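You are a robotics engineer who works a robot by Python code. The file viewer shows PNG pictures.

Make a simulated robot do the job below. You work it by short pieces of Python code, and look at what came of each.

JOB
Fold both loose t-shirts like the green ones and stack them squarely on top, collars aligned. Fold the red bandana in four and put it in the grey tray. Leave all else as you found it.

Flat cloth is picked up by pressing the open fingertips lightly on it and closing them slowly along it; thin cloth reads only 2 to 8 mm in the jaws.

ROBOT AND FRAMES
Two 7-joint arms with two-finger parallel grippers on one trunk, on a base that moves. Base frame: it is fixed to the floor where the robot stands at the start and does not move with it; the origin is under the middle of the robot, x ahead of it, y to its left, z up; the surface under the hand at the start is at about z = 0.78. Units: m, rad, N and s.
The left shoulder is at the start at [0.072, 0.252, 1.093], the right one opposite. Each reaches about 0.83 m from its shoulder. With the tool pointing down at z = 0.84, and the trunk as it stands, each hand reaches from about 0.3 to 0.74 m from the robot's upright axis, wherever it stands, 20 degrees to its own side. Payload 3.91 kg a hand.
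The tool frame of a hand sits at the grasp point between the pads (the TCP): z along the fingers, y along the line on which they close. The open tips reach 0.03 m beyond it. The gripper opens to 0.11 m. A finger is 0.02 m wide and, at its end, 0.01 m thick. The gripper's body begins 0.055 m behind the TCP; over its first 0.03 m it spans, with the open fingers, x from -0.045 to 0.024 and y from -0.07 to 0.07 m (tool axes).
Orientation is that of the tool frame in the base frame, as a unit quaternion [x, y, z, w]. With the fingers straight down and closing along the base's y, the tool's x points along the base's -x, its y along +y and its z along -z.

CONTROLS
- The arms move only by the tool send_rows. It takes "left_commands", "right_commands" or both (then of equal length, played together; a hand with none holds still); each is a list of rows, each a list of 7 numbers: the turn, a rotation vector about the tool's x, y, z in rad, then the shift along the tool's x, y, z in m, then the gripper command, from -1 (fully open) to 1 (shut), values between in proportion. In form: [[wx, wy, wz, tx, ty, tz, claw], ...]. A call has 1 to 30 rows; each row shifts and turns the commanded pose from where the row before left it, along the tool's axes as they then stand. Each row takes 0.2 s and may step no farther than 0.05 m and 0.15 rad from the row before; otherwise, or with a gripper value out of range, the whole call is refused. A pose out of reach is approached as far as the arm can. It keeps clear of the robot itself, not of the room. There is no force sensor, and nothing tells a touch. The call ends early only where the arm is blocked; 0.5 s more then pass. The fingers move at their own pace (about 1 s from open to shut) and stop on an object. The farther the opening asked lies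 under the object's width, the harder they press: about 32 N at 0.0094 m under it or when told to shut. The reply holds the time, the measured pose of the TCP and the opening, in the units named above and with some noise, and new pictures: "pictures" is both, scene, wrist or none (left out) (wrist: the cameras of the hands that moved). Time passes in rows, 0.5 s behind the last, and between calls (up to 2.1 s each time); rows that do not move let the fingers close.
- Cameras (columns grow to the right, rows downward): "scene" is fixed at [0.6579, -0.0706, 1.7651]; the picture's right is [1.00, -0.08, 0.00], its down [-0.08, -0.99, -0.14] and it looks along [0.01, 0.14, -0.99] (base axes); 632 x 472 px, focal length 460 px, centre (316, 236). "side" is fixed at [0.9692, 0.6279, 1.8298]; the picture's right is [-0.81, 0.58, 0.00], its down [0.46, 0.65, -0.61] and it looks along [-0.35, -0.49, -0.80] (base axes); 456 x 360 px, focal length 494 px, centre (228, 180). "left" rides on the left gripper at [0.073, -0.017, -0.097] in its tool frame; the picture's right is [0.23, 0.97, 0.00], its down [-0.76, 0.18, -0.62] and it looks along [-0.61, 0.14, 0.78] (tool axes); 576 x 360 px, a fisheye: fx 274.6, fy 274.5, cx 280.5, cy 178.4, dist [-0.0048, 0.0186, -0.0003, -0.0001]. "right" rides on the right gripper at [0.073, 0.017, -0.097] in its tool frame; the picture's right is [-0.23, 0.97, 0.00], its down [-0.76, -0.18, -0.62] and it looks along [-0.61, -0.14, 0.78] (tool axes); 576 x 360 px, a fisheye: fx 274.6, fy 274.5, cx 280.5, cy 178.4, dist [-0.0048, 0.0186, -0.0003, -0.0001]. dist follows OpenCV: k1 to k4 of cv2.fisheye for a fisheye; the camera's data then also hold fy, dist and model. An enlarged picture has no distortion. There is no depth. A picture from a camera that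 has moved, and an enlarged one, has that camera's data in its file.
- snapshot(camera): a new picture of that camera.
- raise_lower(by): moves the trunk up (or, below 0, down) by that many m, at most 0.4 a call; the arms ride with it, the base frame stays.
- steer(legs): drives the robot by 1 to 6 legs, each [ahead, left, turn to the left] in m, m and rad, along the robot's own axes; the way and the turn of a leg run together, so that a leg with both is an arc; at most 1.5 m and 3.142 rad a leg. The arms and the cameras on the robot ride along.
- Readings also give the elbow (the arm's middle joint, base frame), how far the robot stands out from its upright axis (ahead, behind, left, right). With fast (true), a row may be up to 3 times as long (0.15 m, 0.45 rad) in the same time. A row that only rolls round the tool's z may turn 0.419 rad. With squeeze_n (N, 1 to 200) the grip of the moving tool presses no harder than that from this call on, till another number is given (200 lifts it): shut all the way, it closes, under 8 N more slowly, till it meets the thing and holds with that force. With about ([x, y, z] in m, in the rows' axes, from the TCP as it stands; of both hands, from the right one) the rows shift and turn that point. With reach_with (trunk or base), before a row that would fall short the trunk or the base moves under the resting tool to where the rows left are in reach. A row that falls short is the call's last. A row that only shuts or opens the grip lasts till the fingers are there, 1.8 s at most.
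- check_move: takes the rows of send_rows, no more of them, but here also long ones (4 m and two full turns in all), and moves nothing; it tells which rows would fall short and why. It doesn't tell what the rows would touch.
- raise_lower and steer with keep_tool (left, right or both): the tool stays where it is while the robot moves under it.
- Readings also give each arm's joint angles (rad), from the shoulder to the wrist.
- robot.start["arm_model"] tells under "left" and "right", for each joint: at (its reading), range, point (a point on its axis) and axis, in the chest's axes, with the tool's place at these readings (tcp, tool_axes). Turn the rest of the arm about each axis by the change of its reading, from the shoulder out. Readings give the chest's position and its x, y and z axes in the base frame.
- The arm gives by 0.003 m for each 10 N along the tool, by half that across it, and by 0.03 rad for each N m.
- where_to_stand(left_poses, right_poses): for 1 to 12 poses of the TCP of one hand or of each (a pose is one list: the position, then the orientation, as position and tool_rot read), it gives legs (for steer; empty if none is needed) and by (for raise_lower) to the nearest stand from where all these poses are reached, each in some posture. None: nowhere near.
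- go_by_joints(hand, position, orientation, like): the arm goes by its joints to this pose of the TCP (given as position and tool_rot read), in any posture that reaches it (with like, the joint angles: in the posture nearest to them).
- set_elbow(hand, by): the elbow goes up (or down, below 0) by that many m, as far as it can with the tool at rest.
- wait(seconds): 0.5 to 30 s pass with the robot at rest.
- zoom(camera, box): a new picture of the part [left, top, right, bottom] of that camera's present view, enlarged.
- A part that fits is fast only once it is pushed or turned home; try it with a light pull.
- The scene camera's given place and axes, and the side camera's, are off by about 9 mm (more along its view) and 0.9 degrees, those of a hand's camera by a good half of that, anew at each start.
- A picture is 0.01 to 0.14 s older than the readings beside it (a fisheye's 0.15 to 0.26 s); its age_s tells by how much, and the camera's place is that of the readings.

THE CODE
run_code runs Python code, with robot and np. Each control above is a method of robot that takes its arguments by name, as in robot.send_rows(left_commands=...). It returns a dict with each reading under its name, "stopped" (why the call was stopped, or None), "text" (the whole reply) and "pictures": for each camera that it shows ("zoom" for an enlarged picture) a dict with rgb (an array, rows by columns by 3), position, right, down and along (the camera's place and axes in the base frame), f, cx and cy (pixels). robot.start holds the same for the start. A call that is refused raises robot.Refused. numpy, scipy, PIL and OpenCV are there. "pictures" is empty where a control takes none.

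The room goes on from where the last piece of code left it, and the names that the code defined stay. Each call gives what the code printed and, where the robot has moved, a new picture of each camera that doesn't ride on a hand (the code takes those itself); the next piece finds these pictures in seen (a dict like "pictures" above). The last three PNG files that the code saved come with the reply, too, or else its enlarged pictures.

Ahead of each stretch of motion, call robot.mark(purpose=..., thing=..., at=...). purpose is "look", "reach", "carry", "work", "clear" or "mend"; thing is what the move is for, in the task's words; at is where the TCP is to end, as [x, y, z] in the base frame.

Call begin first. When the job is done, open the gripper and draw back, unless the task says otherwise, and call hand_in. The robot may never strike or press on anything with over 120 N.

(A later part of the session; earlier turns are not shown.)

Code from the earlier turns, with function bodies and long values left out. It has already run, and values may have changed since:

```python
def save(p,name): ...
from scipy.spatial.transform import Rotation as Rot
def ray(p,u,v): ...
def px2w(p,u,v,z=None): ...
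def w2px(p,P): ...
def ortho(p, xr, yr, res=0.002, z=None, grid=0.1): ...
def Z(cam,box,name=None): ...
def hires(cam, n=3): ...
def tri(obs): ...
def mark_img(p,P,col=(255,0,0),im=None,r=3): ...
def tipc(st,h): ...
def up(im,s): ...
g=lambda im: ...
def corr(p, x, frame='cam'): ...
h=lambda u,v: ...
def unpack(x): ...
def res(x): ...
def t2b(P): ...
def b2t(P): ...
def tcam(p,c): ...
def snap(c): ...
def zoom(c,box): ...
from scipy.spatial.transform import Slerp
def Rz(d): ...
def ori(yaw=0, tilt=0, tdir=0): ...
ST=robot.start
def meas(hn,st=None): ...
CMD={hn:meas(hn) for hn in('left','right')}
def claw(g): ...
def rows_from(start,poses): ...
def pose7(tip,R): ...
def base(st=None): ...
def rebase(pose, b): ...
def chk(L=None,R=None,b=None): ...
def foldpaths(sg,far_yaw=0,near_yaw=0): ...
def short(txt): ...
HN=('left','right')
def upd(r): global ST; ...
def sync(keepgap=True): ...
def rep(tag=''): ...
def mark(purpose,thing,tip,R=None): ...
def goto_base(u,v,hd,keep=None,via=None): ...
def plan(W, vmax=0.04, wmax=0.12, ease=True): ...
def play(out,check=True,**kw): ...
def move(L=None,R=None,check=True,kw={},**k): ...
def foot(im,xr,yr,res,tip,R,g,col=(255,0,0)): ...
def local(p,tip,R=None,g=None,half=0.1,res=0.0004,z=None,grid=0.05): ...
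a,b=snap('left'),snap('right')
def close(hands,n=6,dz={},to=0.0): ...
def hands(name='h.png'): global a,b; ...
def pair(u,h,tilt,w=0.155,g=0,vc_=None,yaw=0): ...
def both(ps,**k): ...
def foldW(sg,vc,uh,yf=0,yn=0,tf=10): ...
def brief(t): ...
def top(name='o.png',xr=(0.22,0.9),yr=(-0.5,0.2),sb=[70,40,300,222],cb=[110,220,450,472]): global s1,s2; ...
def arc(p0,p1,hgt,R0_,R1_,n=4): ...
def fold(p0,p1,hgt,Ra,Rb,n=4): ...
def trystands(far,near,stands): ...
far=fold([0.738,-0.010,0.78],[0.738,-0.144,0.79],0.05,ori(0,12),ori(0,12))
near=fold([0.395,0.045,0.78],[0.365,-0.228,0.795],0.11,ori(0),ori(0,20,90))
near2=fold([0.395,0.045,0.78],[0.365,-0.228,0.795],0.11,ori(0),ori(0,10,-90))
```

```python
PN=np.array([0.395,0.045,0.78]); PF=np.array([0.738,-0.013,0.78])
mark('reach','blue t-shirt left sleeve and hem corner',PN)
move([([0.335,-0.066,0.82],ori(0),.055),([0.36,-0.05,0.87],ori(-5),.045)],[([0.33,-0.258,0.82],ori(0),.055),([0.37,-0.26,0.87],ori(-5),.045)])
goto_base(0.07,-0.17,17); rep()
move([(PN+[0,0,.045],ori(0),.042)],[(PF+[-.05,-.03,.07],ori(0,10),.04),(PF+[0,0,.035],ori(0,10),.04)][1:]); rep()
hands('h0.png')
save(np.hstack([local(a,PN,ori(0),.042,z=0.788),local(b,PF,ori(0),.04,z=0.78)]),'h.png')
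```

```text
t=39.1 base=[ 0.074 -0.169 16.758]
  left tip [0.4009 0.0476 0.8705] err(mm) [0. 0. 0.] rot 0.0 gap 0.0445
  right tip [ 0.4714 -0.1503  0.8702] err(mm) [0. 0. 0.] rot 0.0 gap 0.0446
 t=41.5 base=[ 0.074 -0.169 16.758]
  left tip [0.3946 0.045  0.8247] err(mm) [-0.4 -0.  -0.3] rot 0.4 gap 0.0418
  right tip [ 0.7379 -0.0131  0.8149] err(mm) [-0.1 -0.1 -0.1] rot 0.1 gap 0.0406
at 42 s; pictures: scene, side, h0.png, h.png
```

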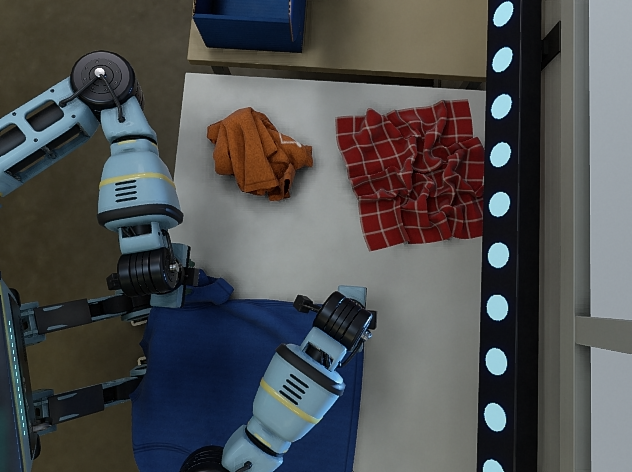

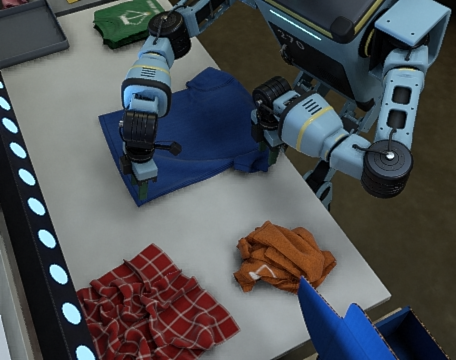

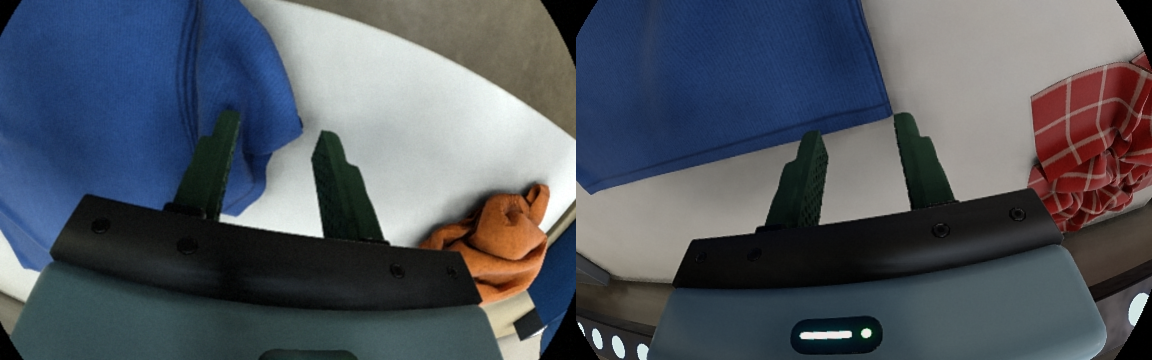

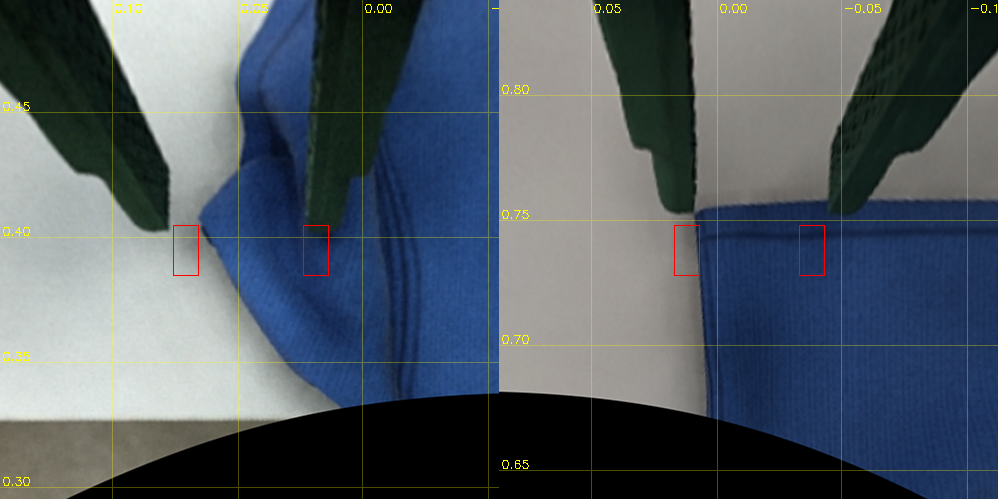

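```python
def touch(T,press=0.0022):
    # T: {hand:(tip,R,gap)}; go down, then trim the press; returns dz for close()
    play(plan({hn:[w] for hn,w in T.items()},vmax=0.015))
    for it in range(3):
        e={hn:meas(hn)[0][2]-CMD[hn][0][2] for hn in T}
        more={hn:[(CMD[hn][0]-[0,0,0.003],CMD[hn][1],CMD[hn][2])] for hn in T if e[hn]<0.0011}
        if not more: break
        print('no touch yet',e); play(more,check=False)
    e={hn:meas(hn)[0][2]-CMD[hn][0][2] for hn in T}
    print('touch z',{hn:round(meas(hn)[0][2],4) for hn in T},e)
    return {hn:e[hn]-press-0.0004 for hn in T}
PN=np.array([0.402,0.051,0.778]); PF=np.array([0.740,-0.017,0.7765])
dz=touch({'left':(PN,ori(0),.038),'right':(PF,ori(0,10),.04)})
close(HN,dz=dz); rep(); hands()
```

```text
touch z {'left': np.float64(0.7836), 'right': np.float64(0.7802)} {'left': np.float64(0.005602041281924985), 'right': np.float64(0.00367851198981739)}
 t=46.1 base=[ 0.074 -0.169 16.758]
  left tip [0.4021 0.0496 0.7841] err(mm) [ 0.1 -1.4  3.1] rot 0.4 gap 0.0045
  right tip [ 0.7396 -0.0167  0.7802] err(mm) [-0.4  0.3  2.6] rot 0.1 gap 0.0036
at 46 s; pictures: scene, side, h.png
```

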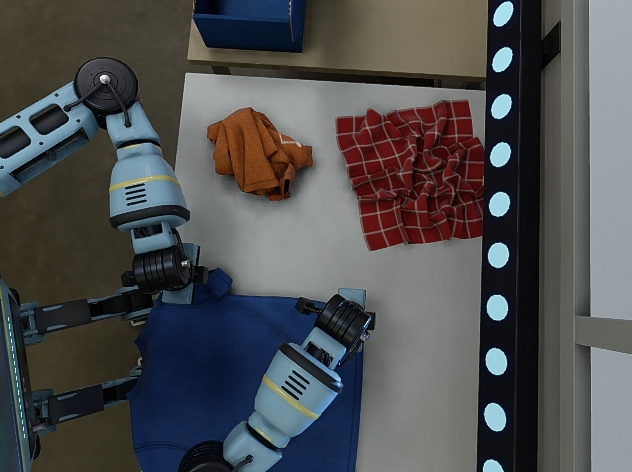

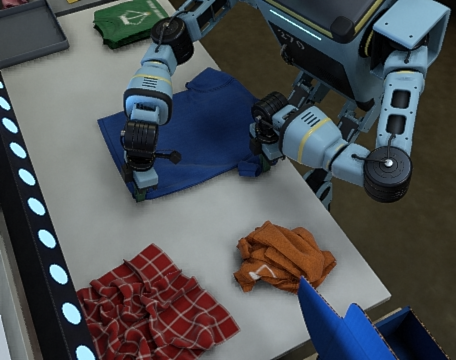

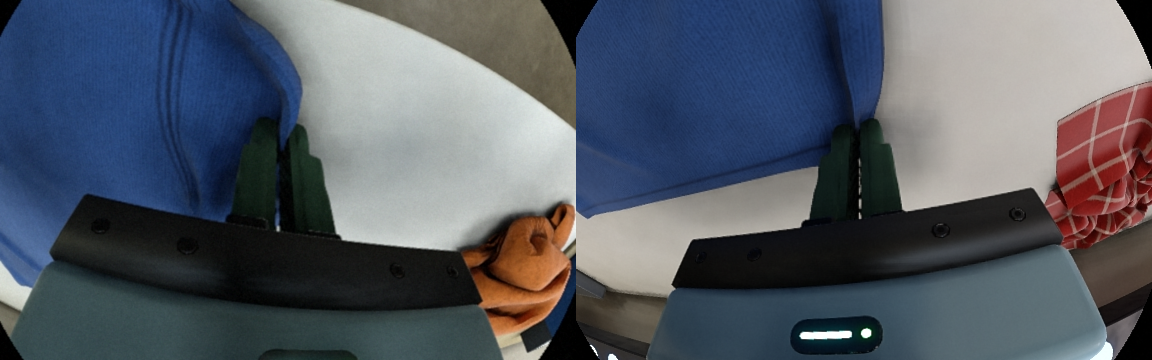

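```python
top()
save(np.hstack([ortho(a,(0.25,0.8),(-0.42,0.12),0.001),ortho(b,(0.25,0.8),(-0.42,0.12),0.001)]),'h.png')
```

```text
at 46 s; pictures: o.png, h.png
```

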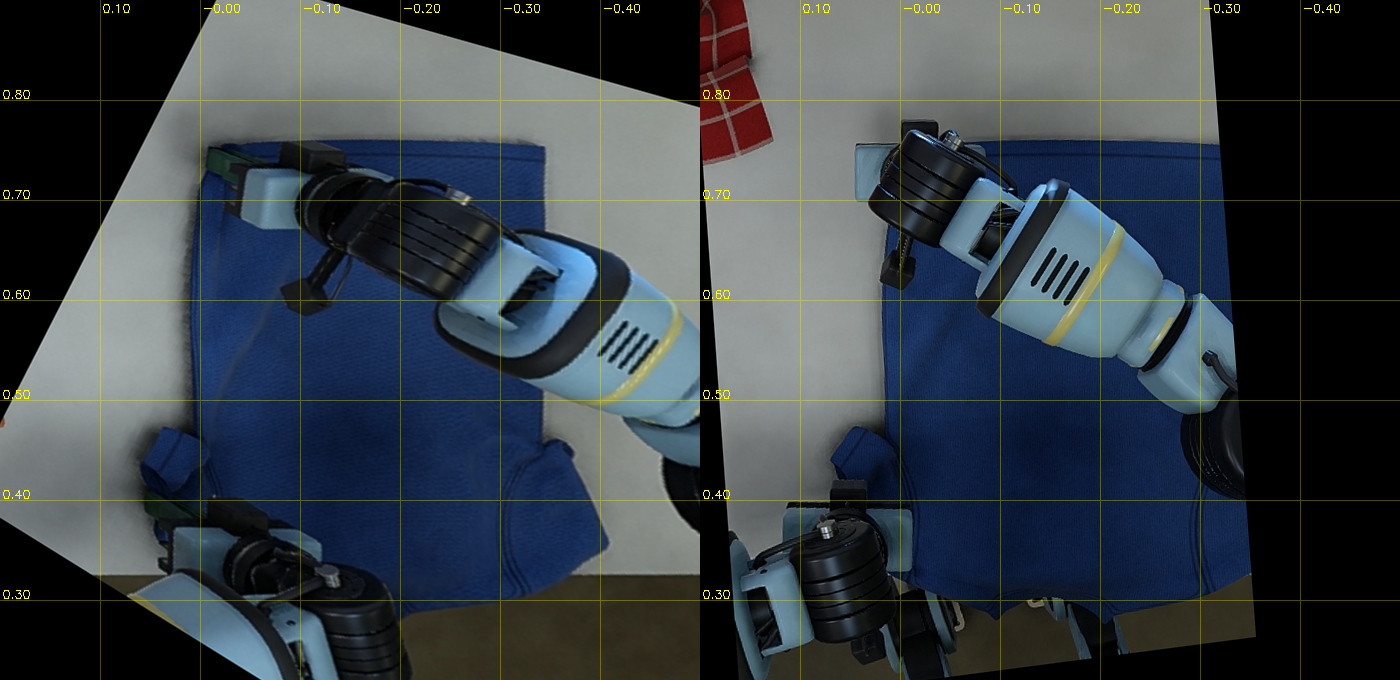

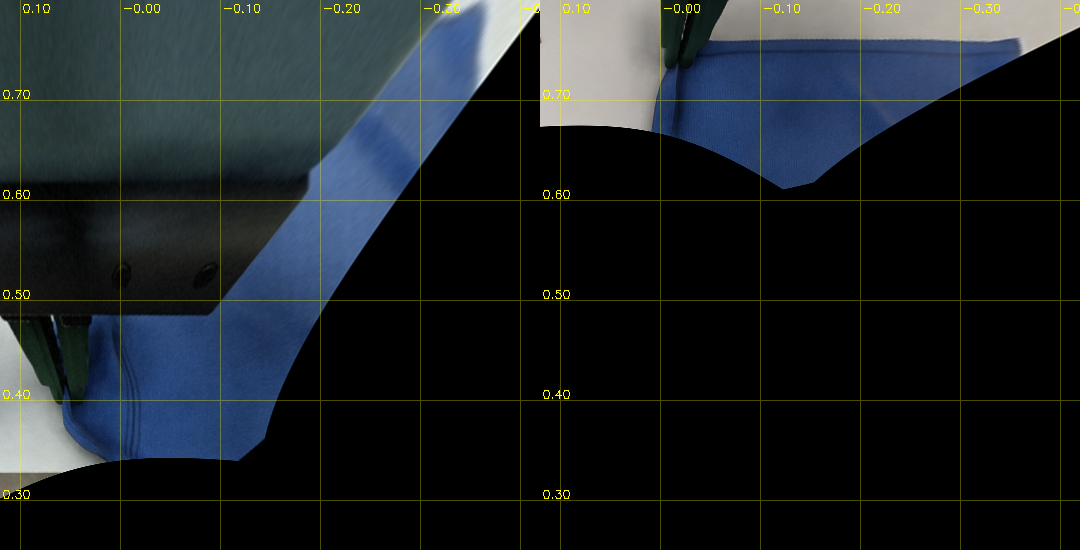

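```python
mark('work','blue t-shirt left side',[0.385,-0.188,0.80])
nL=arc(CMD['left'][0]+[0,0,.003],[0.385,-0.188,0.803],0.10,ori(0),ori(0,8,-90),6)
fR=arc(CMD['right'][0]+[0,0,.003],[0.742,-0.108,0.795],0.036,ori(0,10),ori(0,25,65),6)
print(brief(chk(nL,fR)))
move(nL,fR,vmax=0.026); rep()
top(); hands('h0.png')
save(np.hstack([ortho(a,(0.25,0.8),(-0.42,0.12),0.001,z=0.785),ortho(b,(0.25,0.8),(-0.42,0.12),0.001,z=0.785)]),'h.png')
```

```text
every row is in reach
 t=49.6 base=[ 0.074 -0.169 16.758]
  left tip [ 0.3845 -0.1877  0.8028] err(mm) [-0.5  0.3 -0.2] rot 0.1 gap 0.0045
  right tip [ 0.7414 -0.1076  0.7951] err(mm) [-0.6  0.4  0.1] rot 0.3 gap 0.0035
at 50 s; pictures: scene, side, o.png, h0.png, h.png
```

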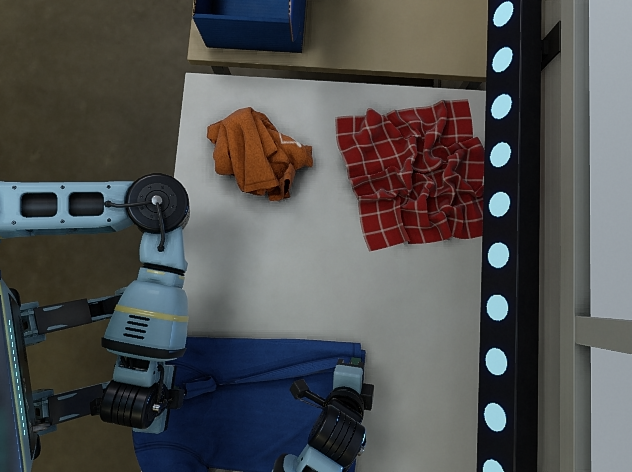

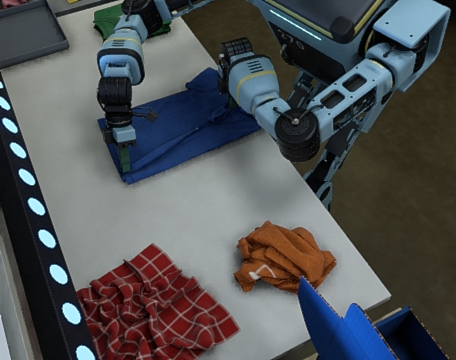

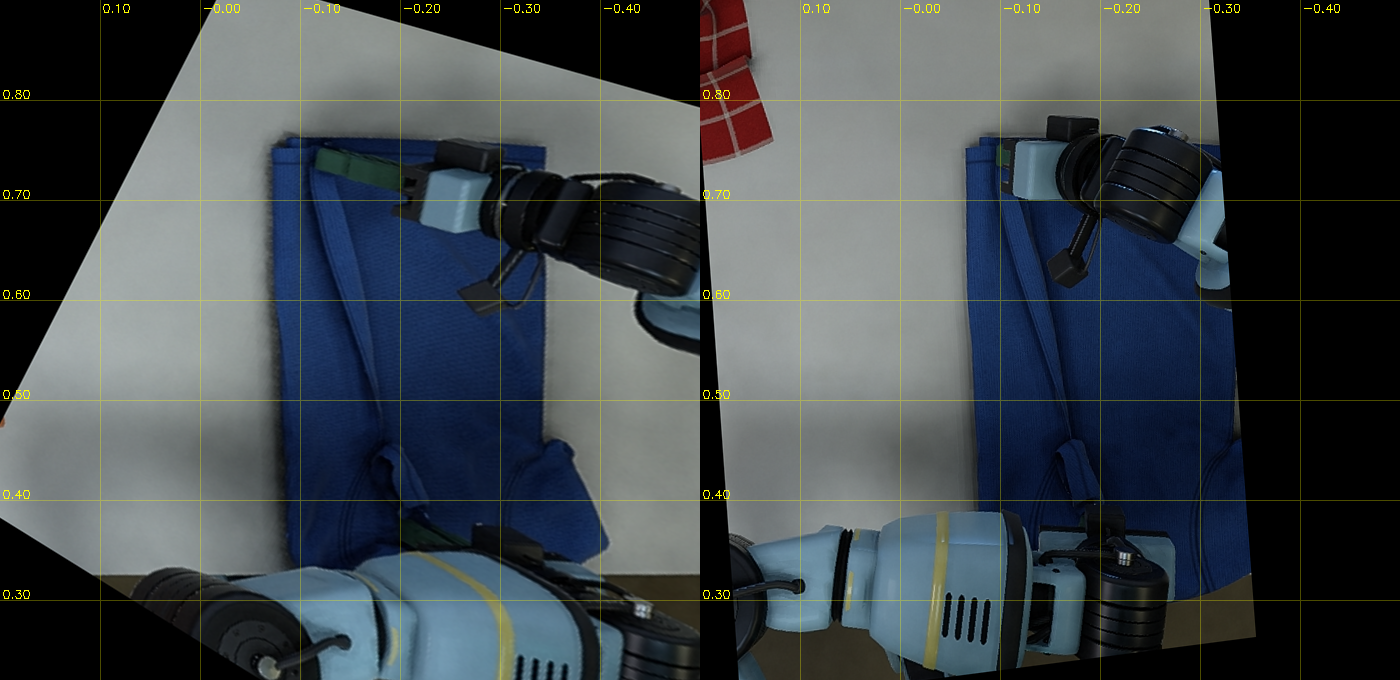

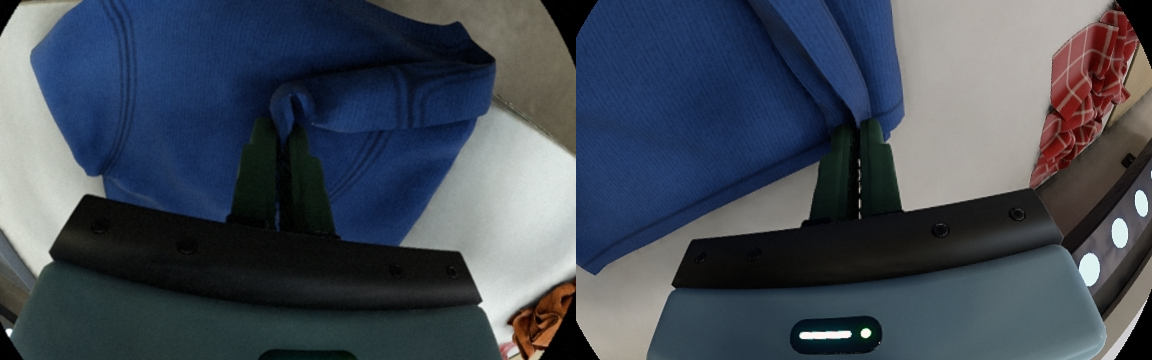

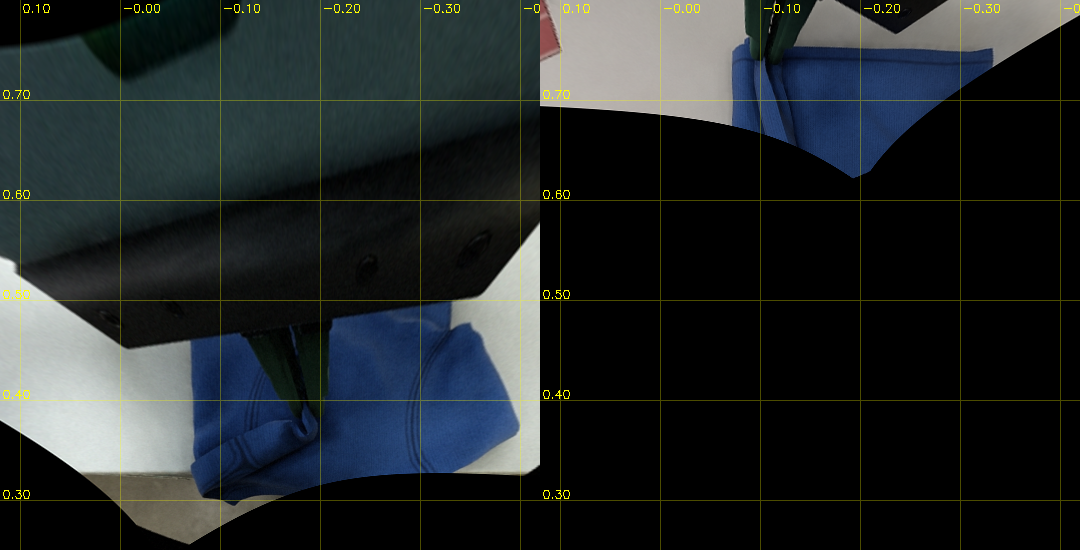

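```python
move([([0.378,-0.17,0.812],ori(0,8,-90),0),([0.370,-0.152,0.80],ori(0,4,-90),0)],vmax=0.014); rep()
top(); hands('h0.png')
save(np.hstack([ortho(a,(0.25,0.6),(-0.35,0.0),0.0007,z=0.785)]),'h.png')
```

```text
t=51.2 base=[ 0.074 -0.169 16.758]
  left tip [ 0.37   -0.1518  0.7998] err(mm) [ 0.   0.2 -0.2] rot 0.2 gap 0.0045
  right tip [ 0.7414 -0.1075  0.7952] err(mm) [-0.6  0.5  0.2] rot 0.3 gap 0.0035
at 51 s; pictures: scene, side, o.png, h0.png, h.png
```

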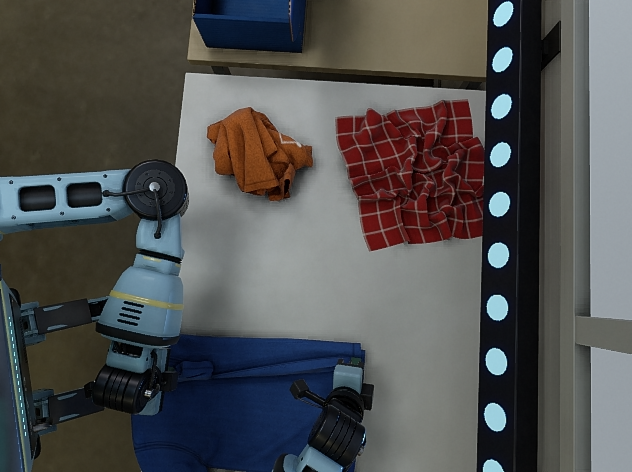

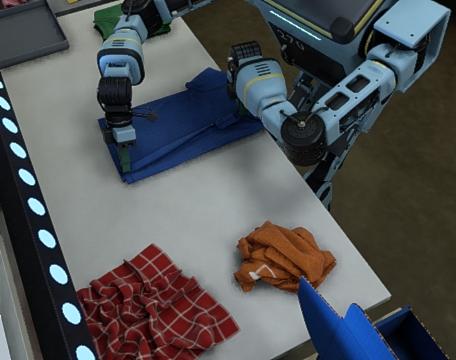

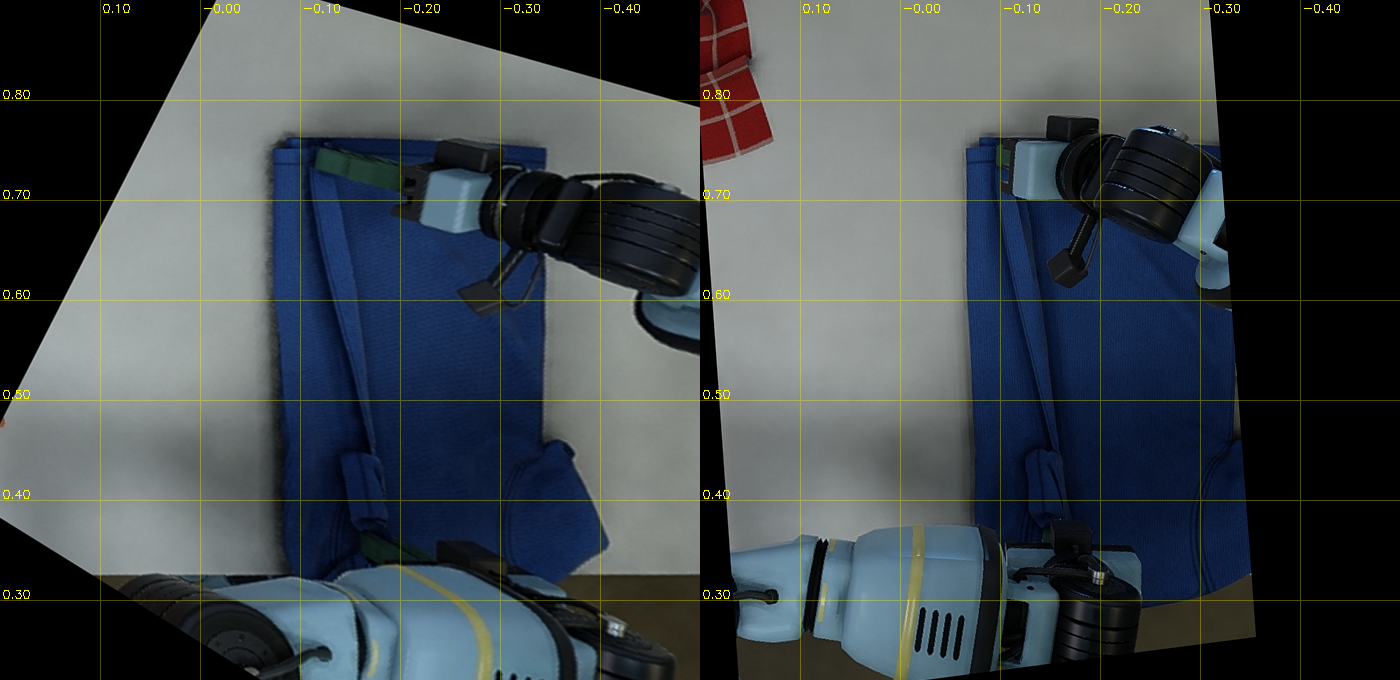

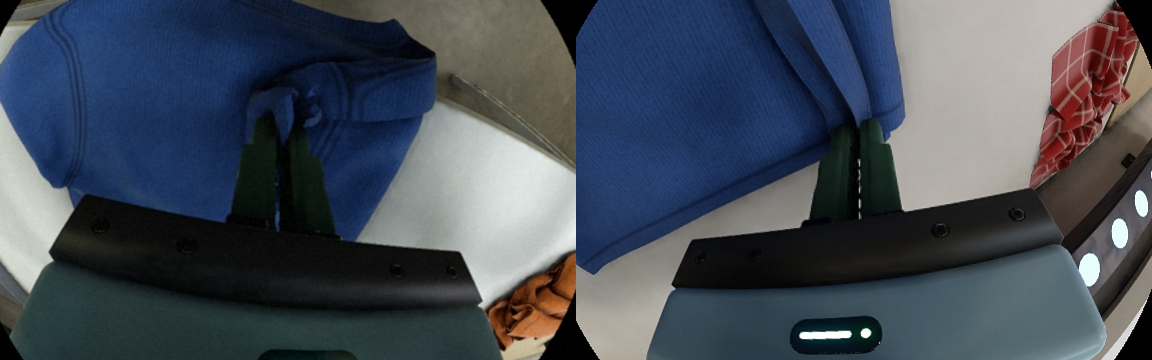

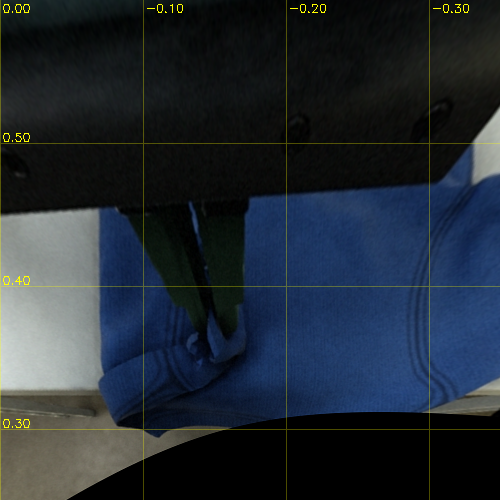

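```python
mark('clear','blue t-shirt',[0.39,-0.23,0.87])
move([([0.372,-0.168,0.800],ori(0,4,-90),0.03),([0.378,-0.205,0.806],ori(0),0.035),([0.39,-0.225,0.87],ori(0),0.04)],
     [([0.742,-0.122,0.795],ori(0,25,65),0.03),([0.742,-0.155,0.80],ori(0,22,60),0.035),([0.735,-0.18,0.86],ori(0,15,30),0.04)],vmax=0.025); rep()
top(); hands('h0.png')
```

```text
t=53.7 base=[ 0.074 -0.169 16.758]
  left tip [ 0.3894 -0.2246  0.8697] err(mm) [-0.6  0.4 -0.3] rot 0.2 gap 0.0394
  right tip [ 0.7344 -0.1797  0.8604] err(mm) [-0.6  0.3  0.4] rot 0.1 gap 0.0398
at 54 s; pictures: scene, side, o.png, h0.png
```

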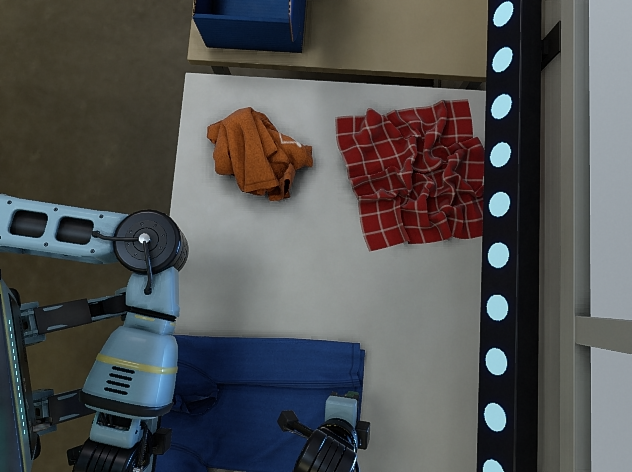

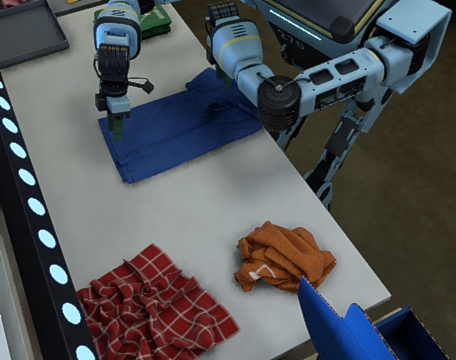

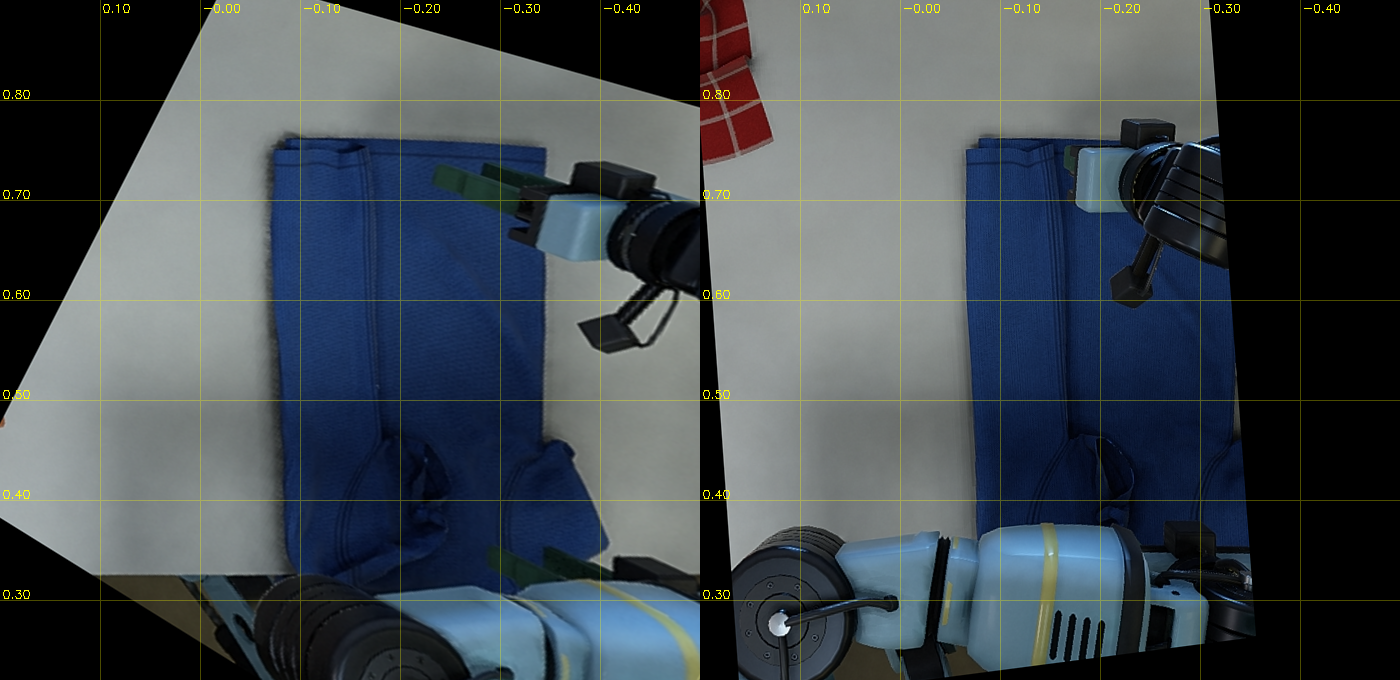

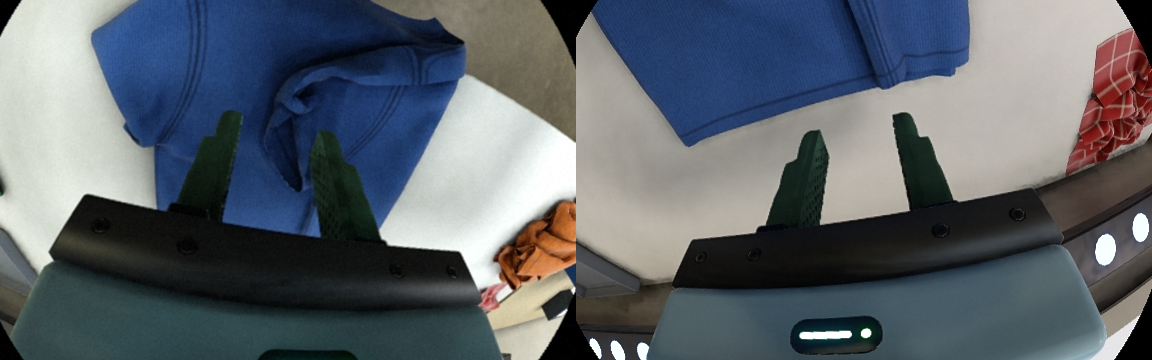

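```python
PN=np.array([0.374,-0.378,0.78]); PF=np.array([0.738,-0.321,0.78])
far=fold(PF,[0.742,-0.215,0.795],0.036,ori(0,10),ori(0,18,-45))+[([0.742,-0.17,0.80],ori(0,16,-20),.04)]
near=fold(PN,[0.374,-0.165,0.805],0.08,ori(0),ori(0,25,-90))+[([0.38,-0.11,0.82],ori(0,15,-90),.04)]
trystands(far,near,[((u,v,hd),'R') for u,v,hd in((0.074,-0.35,17),(0.074,-0.38,17),(0.09,-0.38,17),(0.09,-0.42,22))])
trystands(far,near,[((u,v,hd),'L') for u,v,hd in((0.074,-0.17,-15),)])
```

```text
(0.074, -0.35, 17) R every row is in reach
(0.074, -0.38, 17) R right : row 7, 8 (row 7: the arm is stretched; short by 0.015 m and 0.017 rad
(0.09, -0.38, 17) R right : row 8 (row 8: the arm would meet the robot's body; short by 0.034 m and 0.105 rad
(0.09, -0.42, 22) R right : row 7, 8 (row 7: the arm is stretched; short by 0.005 m and 0.0 rad
(0.074, -0.17, -15) L right : row 7, 8 (row 7: the arm would meet the robot's body; short by 0.03 m and 0.035 rad
at 54 s; pictures: scene, side
```

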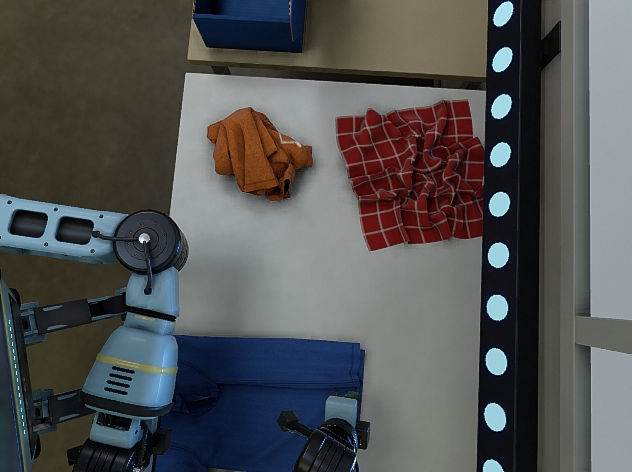

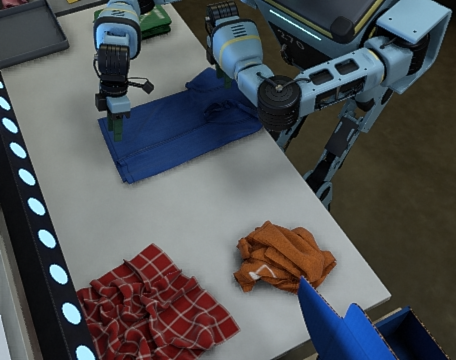

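```python
mark('reach','blue t-shirt right sleeve and hem corner',PN)
goto_base(0.074,-0.345,17)
move([(PN+[0,0,.04],ori(0),.04)],[(PF+[0,0,.035],ori(0,10),.04)]); rep()
hands('h0.png')
save(np.hstack([local(a,PN,ori(0),.04,z=0.786),local(b,PF,ori(0),.04,z=0.78)]),'h.png')
```

```text
t=56.7 base=[ 0.071 -0.35  17.274]
  left tip [ 0.3731 -0.379   0.8198] err(mm) [-0.9 -1.  -0.2] rot 0.4 gap 0.0394
  right tip [ 0.7378 -0.3219  0.8147] err(mm) [-0.2 -0.9 -0.3] rot 0.1 gap 0.0398
at 57 s; pictures: scene, side, h0.png, h.png
```

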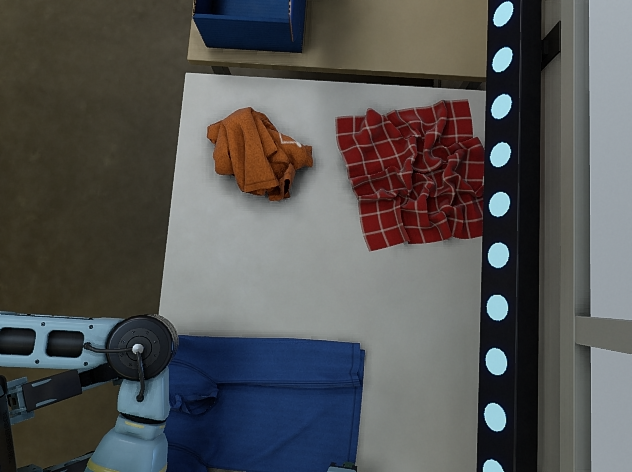

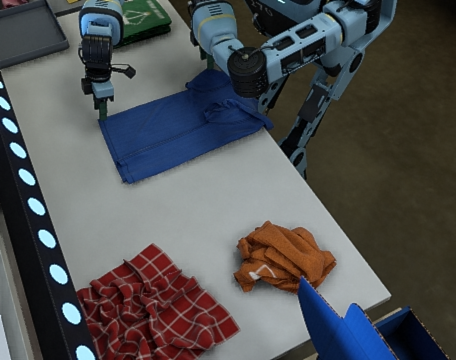

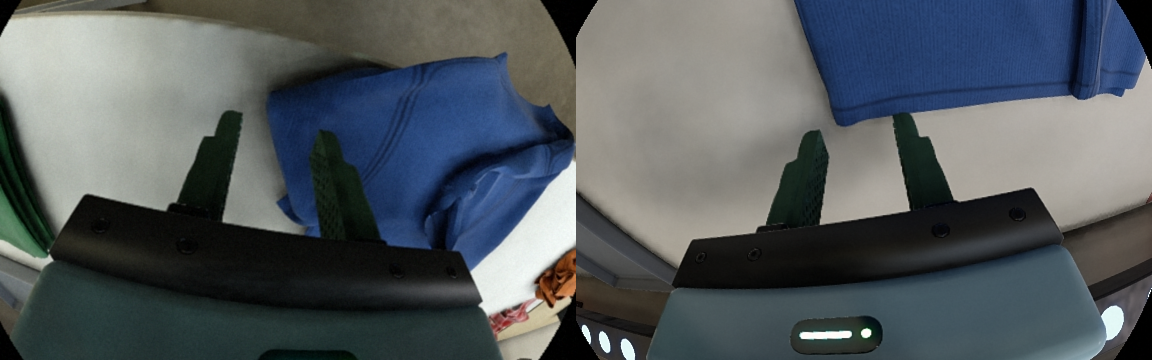

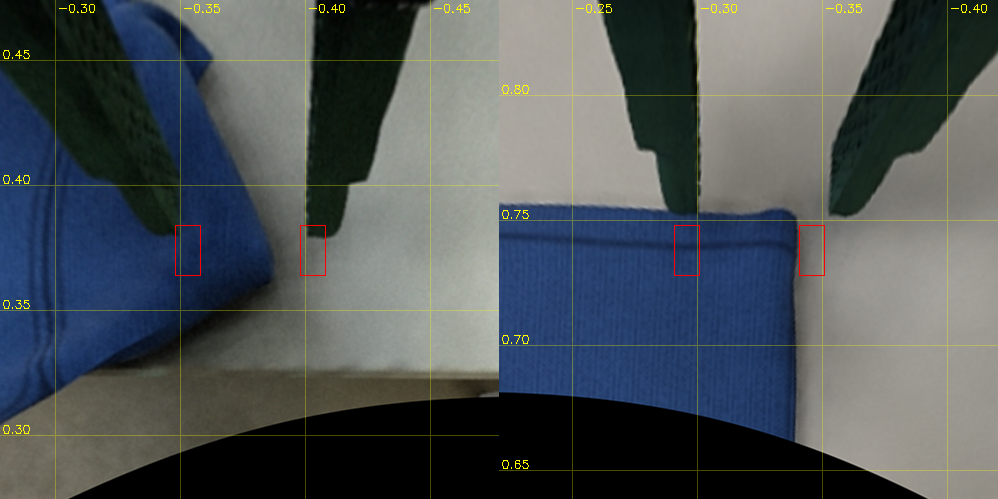

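```python
def close(hands_,n=6,dz={},shift={},to=0.0):
    out={}
    for hn in hands_:
        p,R,g=CMD[hn]; q=p+[0,0,dz.get(hn,0)]; s=np.array(shift.get(hn,[0,0,0]),float)
        out[hn]=[(q+s*(i+1)/n,R,g+(to-g)*(i+1)/n) for i in range(n)]+[(q+s,R,to)]
    return play(out,check=False)
PN=np.array([0.372,-0.365,0.780]); PF=np.array([0.738,-0.315,0.7768])
dz=touch({'left':(PN,ori(0),.04),'right':(PF,ori(0,10),.04)})
close(HN,dz=dz,shift={'left':[0,.015,0],'right':[0,.015,0]}); rep(); hands('h1.png')
if min(ST['left_finger_gap'],ST['right_finger_gap'])>0.002:
    mark('work','blue t-shirt right side',[0.372,-0.178,0.808])
    nL=arc(CMD['left'][0]+[0,0,.003],[0.372,-0.18,0.808],0.065,ori(0),ori(0,25,-90),6)
    fR=arc(CMD['right'][0]+[0,0,.003],[0.742,-0.219,0.795],0.032,ori(0,10),ori(0,18,-45),6)
    move(nL,fR,vmax=0.026); rep()
    top(); hands('h0.png')
```

```text
touch z {'left': np.float64(0.785), 'right': np.float64(0.7798)} {'left': np.float64(0.005000300063013108), 'right': np.float64(0.0029883255423588384)}
 t=59.2 base=[ 0.071 -0.35  17.274]
  left tip [ 0.3717 -0.3523  0.7853] err(mm) [-0.3 -2.3  2.9] rot 0.5 gap 0.0072
  right tip [ 0.7383 -0.301   0.7801] err(mm) [ 0.3 -1.   2.9] rot 0.2 gap 0.0036
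 t=61.9 base=[ 0.071 -0.35  17.274]
  left tip [ 0.3718 -0.1805  0.8087] err(mm) [-0.2 -0.5  0.7] rot 0.3 gap 0.0036
  right tip [ 0.7422 -0.2197  0.7953] err(mm) [ 0.2 -0.7  0.3] rot 0.1 gap 0.0036
at 62 s; pictures: scene, side, h1.png, o.png, h0.png
```

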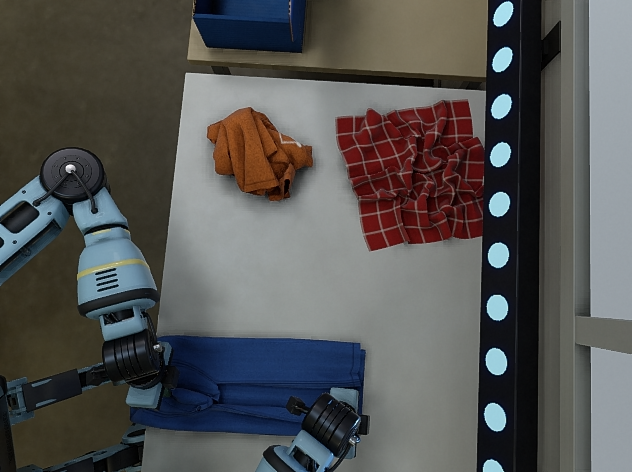

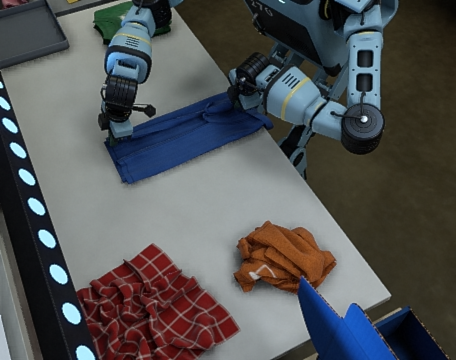

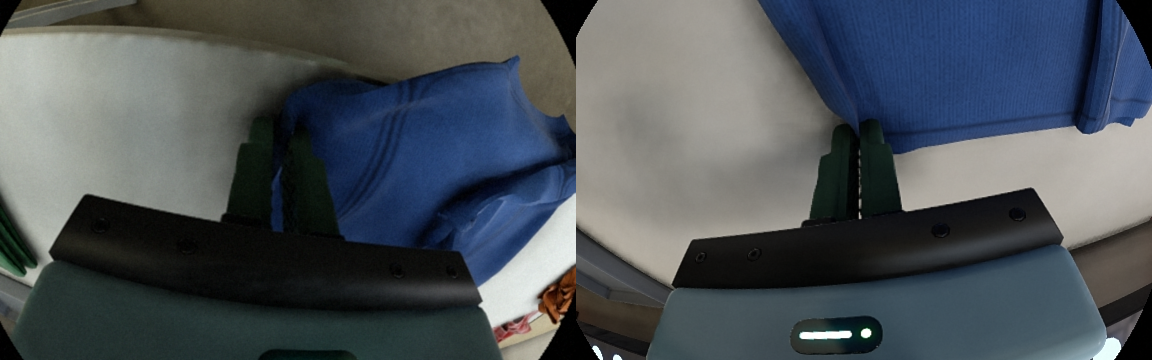

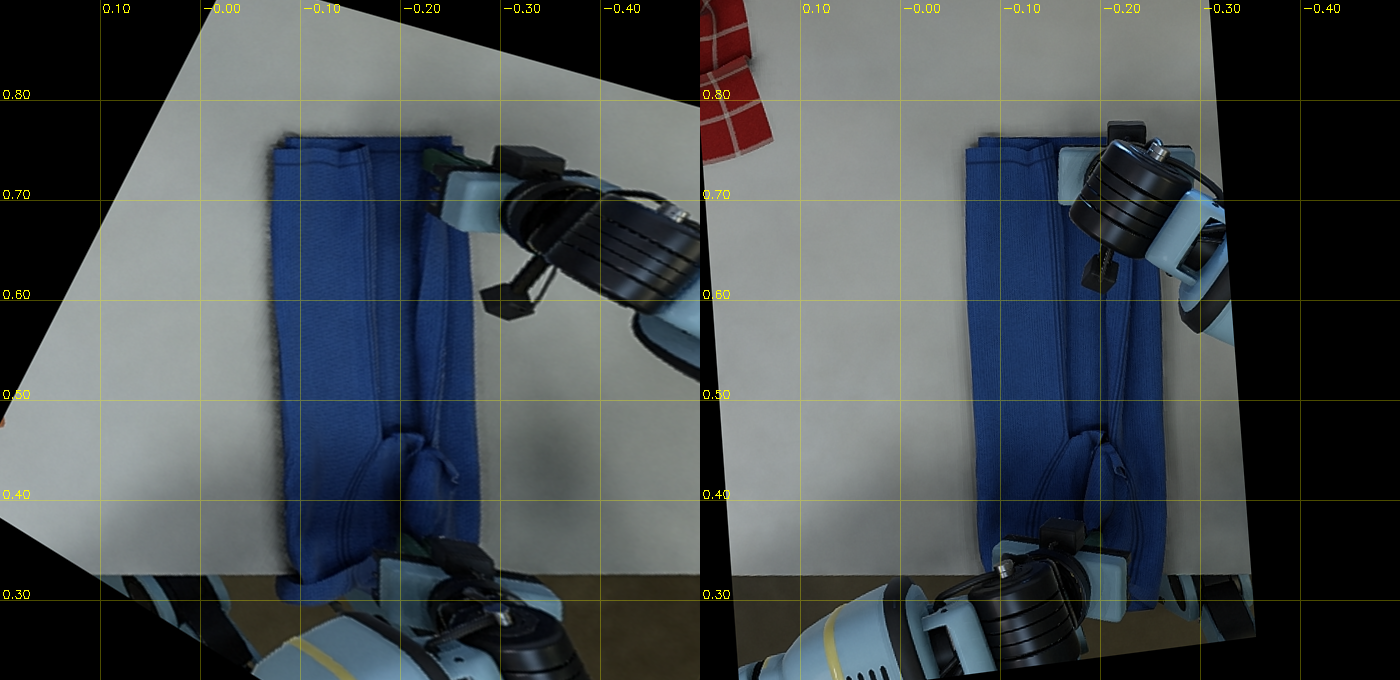

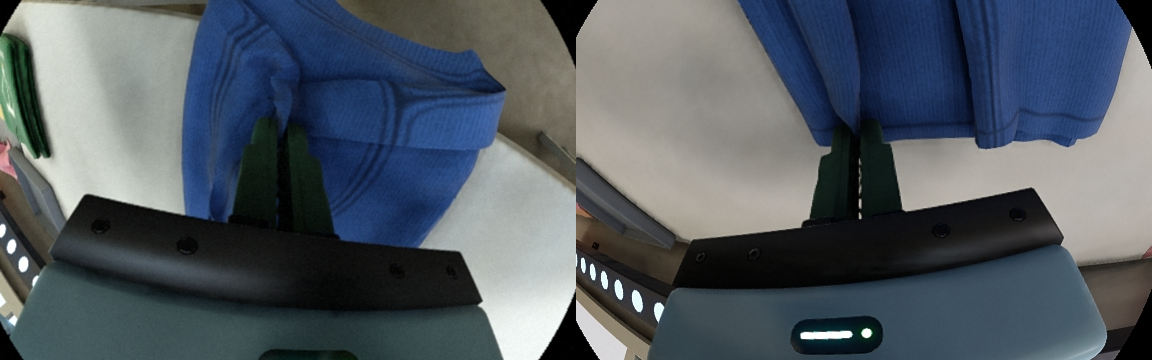

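```python
mark('clear','blue t-shirt',[0.39,-0.09,0.88])
move([([0.372,-0.160,0.808],ori(0,25,-90),0.03),([0.374,-0.120,0.814],ori(0,20,-90),0.035),([0.40,-0.07,0.88],ori(-10,10,-90),0.04)],
     [([0.742,-0.204,0.795],ori(0,18,-45),0.03),([0.742,-0.172,0.801],ori(0,16,-20),0.035),([0.715,-0.19,0.86],ori(10,12,0),0.04)],vmax=0.025); rep()
top(); hands('h0.png')
```

```text
t=64.2 base=[ 0.071 -0.35  17.274]
  left tip [ 0.4001 -0.0706  0.8803] err(mm) [ 0.1 -0.6  0.3] rot 0.3 gap 0.0399
  right tip [ 0.7152 -0.1909  0.8609] err(mm) [ 0.2 -0.9  0.9] rot 0.3 gap 0.0395
at 64 s; pictures: scene, side, o.png, h0.png
```

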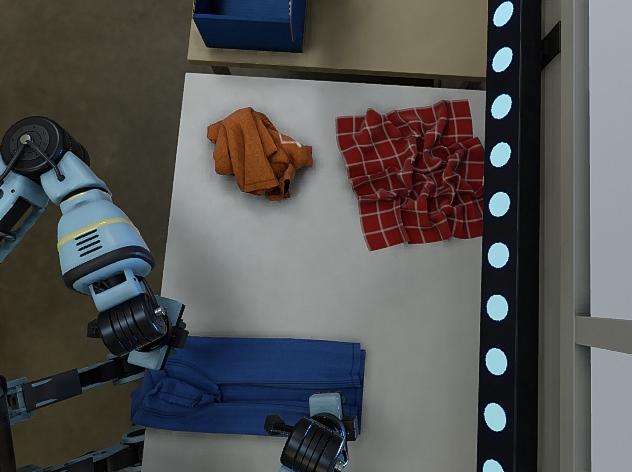

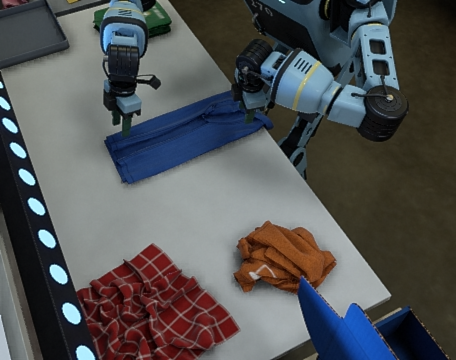

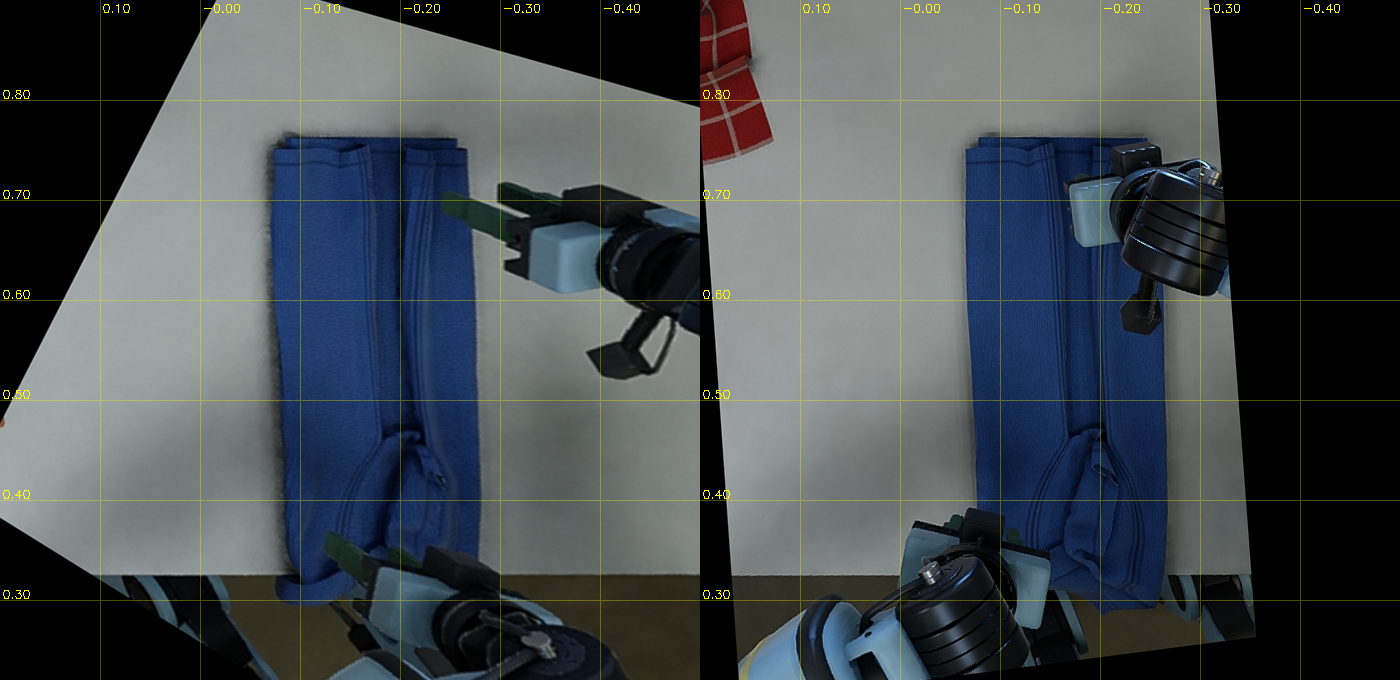

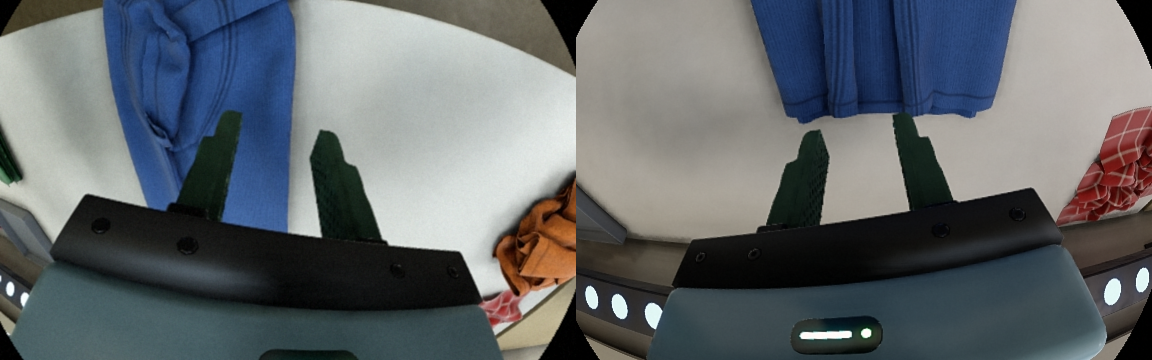

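```python
def o2(sg,fwd=0,side=12,yaw=0):
    # closing along u, camera outside, wrist leaned outward by side, tips leaned forward by fwd
    return Rz(yaw)@Rot.from_euler('y',-fwd,degrees=True).as_matrix()@ori(-90*sg,side,-90*sg)
def pr(u,z,fwd=0,g=0,v=-0.163,w=0.062,side=12,yaw=0):
    d=Rz(yaw)@np.array([0,w,0])
    return (np.array([u,v,z+0.004])+d,o2(1,fwd,side,yaw),g),(np.array([u,v,z])-d,o2(-1,fwd,side,yaw),g)
def chk2(ps,b=None): return brief(chk([p[0] for p in ps],[p[1] for p in ps],b=b))
def rel(B):
    c=base(); D=Rz(B[2]-c[2]); return tuple((D@(CMD[hn][0]-[c[0],c[1],0])+[B[0],B[1],0],D@CMD[hn][1],.04) for hn in HN)
B=(0.075,-0.165,0)
print(chk2([rel(B),pr(.73,.83,g=.04),pr(.73,.78,g=.04),pr(.60,.91,10)],B))
for bu in(-0.095,-0.13,-0.17):
    B=(bu,-0.165,0)
    print(bu,chk2([rel(B),pr(bu+.525,.91,10),pr(.33,.82,30),pr(.31,.80,35),pr(.27,.80,45,g=.04)],B))
for bu in(-0.15,-0.2,-0.25,-0.3):
  for f in(70,90):
    B=(bu,-0.165,0)
    print(bu,f,chk2([rel(B),pr(bu+.5,.86,20),pr(.27,.80,45,g=.04),pr(.24,.76,f,g=.08),pr(.318,.77,f,g=.08),pr(.40,.95,45),pr(.42,1.1,20)],B))
for bu in(0.0,0.05):
  for f in(-25,-40):
    B=(bu,-0.725,0)
    print(bu,f,chk2([rel(B),pr(.40,1.05,10,v=-.725),pr(.47,.95,-10,v=-.725),pr(.575,.84,f,v=-.725),pr(.63,.85,f,v=-.725,g=.04)],B))
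```

```text
every row is in reach
-0.095 left : row 5 (row 5: joint 4 at its end (1 is at the shoulder); short by 0.02 m and 0.07 rad | right : row 5 (row 5: joint 4 at its end (1 is at the shoulder); short by 0.02 m and 0.07 rad
-0.13 every row is in reach
-0.17 every row is in reach
-0.15 70 every row is in reach
-0.15 90 every row is in reach
-0.2 70 every row is in reach
-0.2 90 every row is in reach
-0.25 70 every row is in reach
-0.25 90 every row is in reach
-0.3 70 every row is in reach
-0.3 90 every row is in reach
0.0 -25 left : row 5 (row 5: the arm is stretched; short by 0.023 m and 0.0 rad | right : row 5 (row 5: the arm is stretched; short by 0.022 m and 0.0 rad
0.0 -40 left : row 4, 5 (row 4: joint 6 at its end (1 is at the shoulder); short by 0.015 m and 0.052 rad | right : row 4, 5 (row 4: joint 6 at its end (1 is at the shoulder); short by 0.014 m and 0.052 rad
0.05 -25 every row is in reach
0.05 -40 left : row 5 (row 5: joint 6 at its end (1 is at the shoulder); short by 0.024 m and 0.0 rad | right : row 5 (row 5: joint 6 at its end (1 is at the shoulder); short by 0.023 m and 0.0 rad
at 64 s; pictures: scene, side
```

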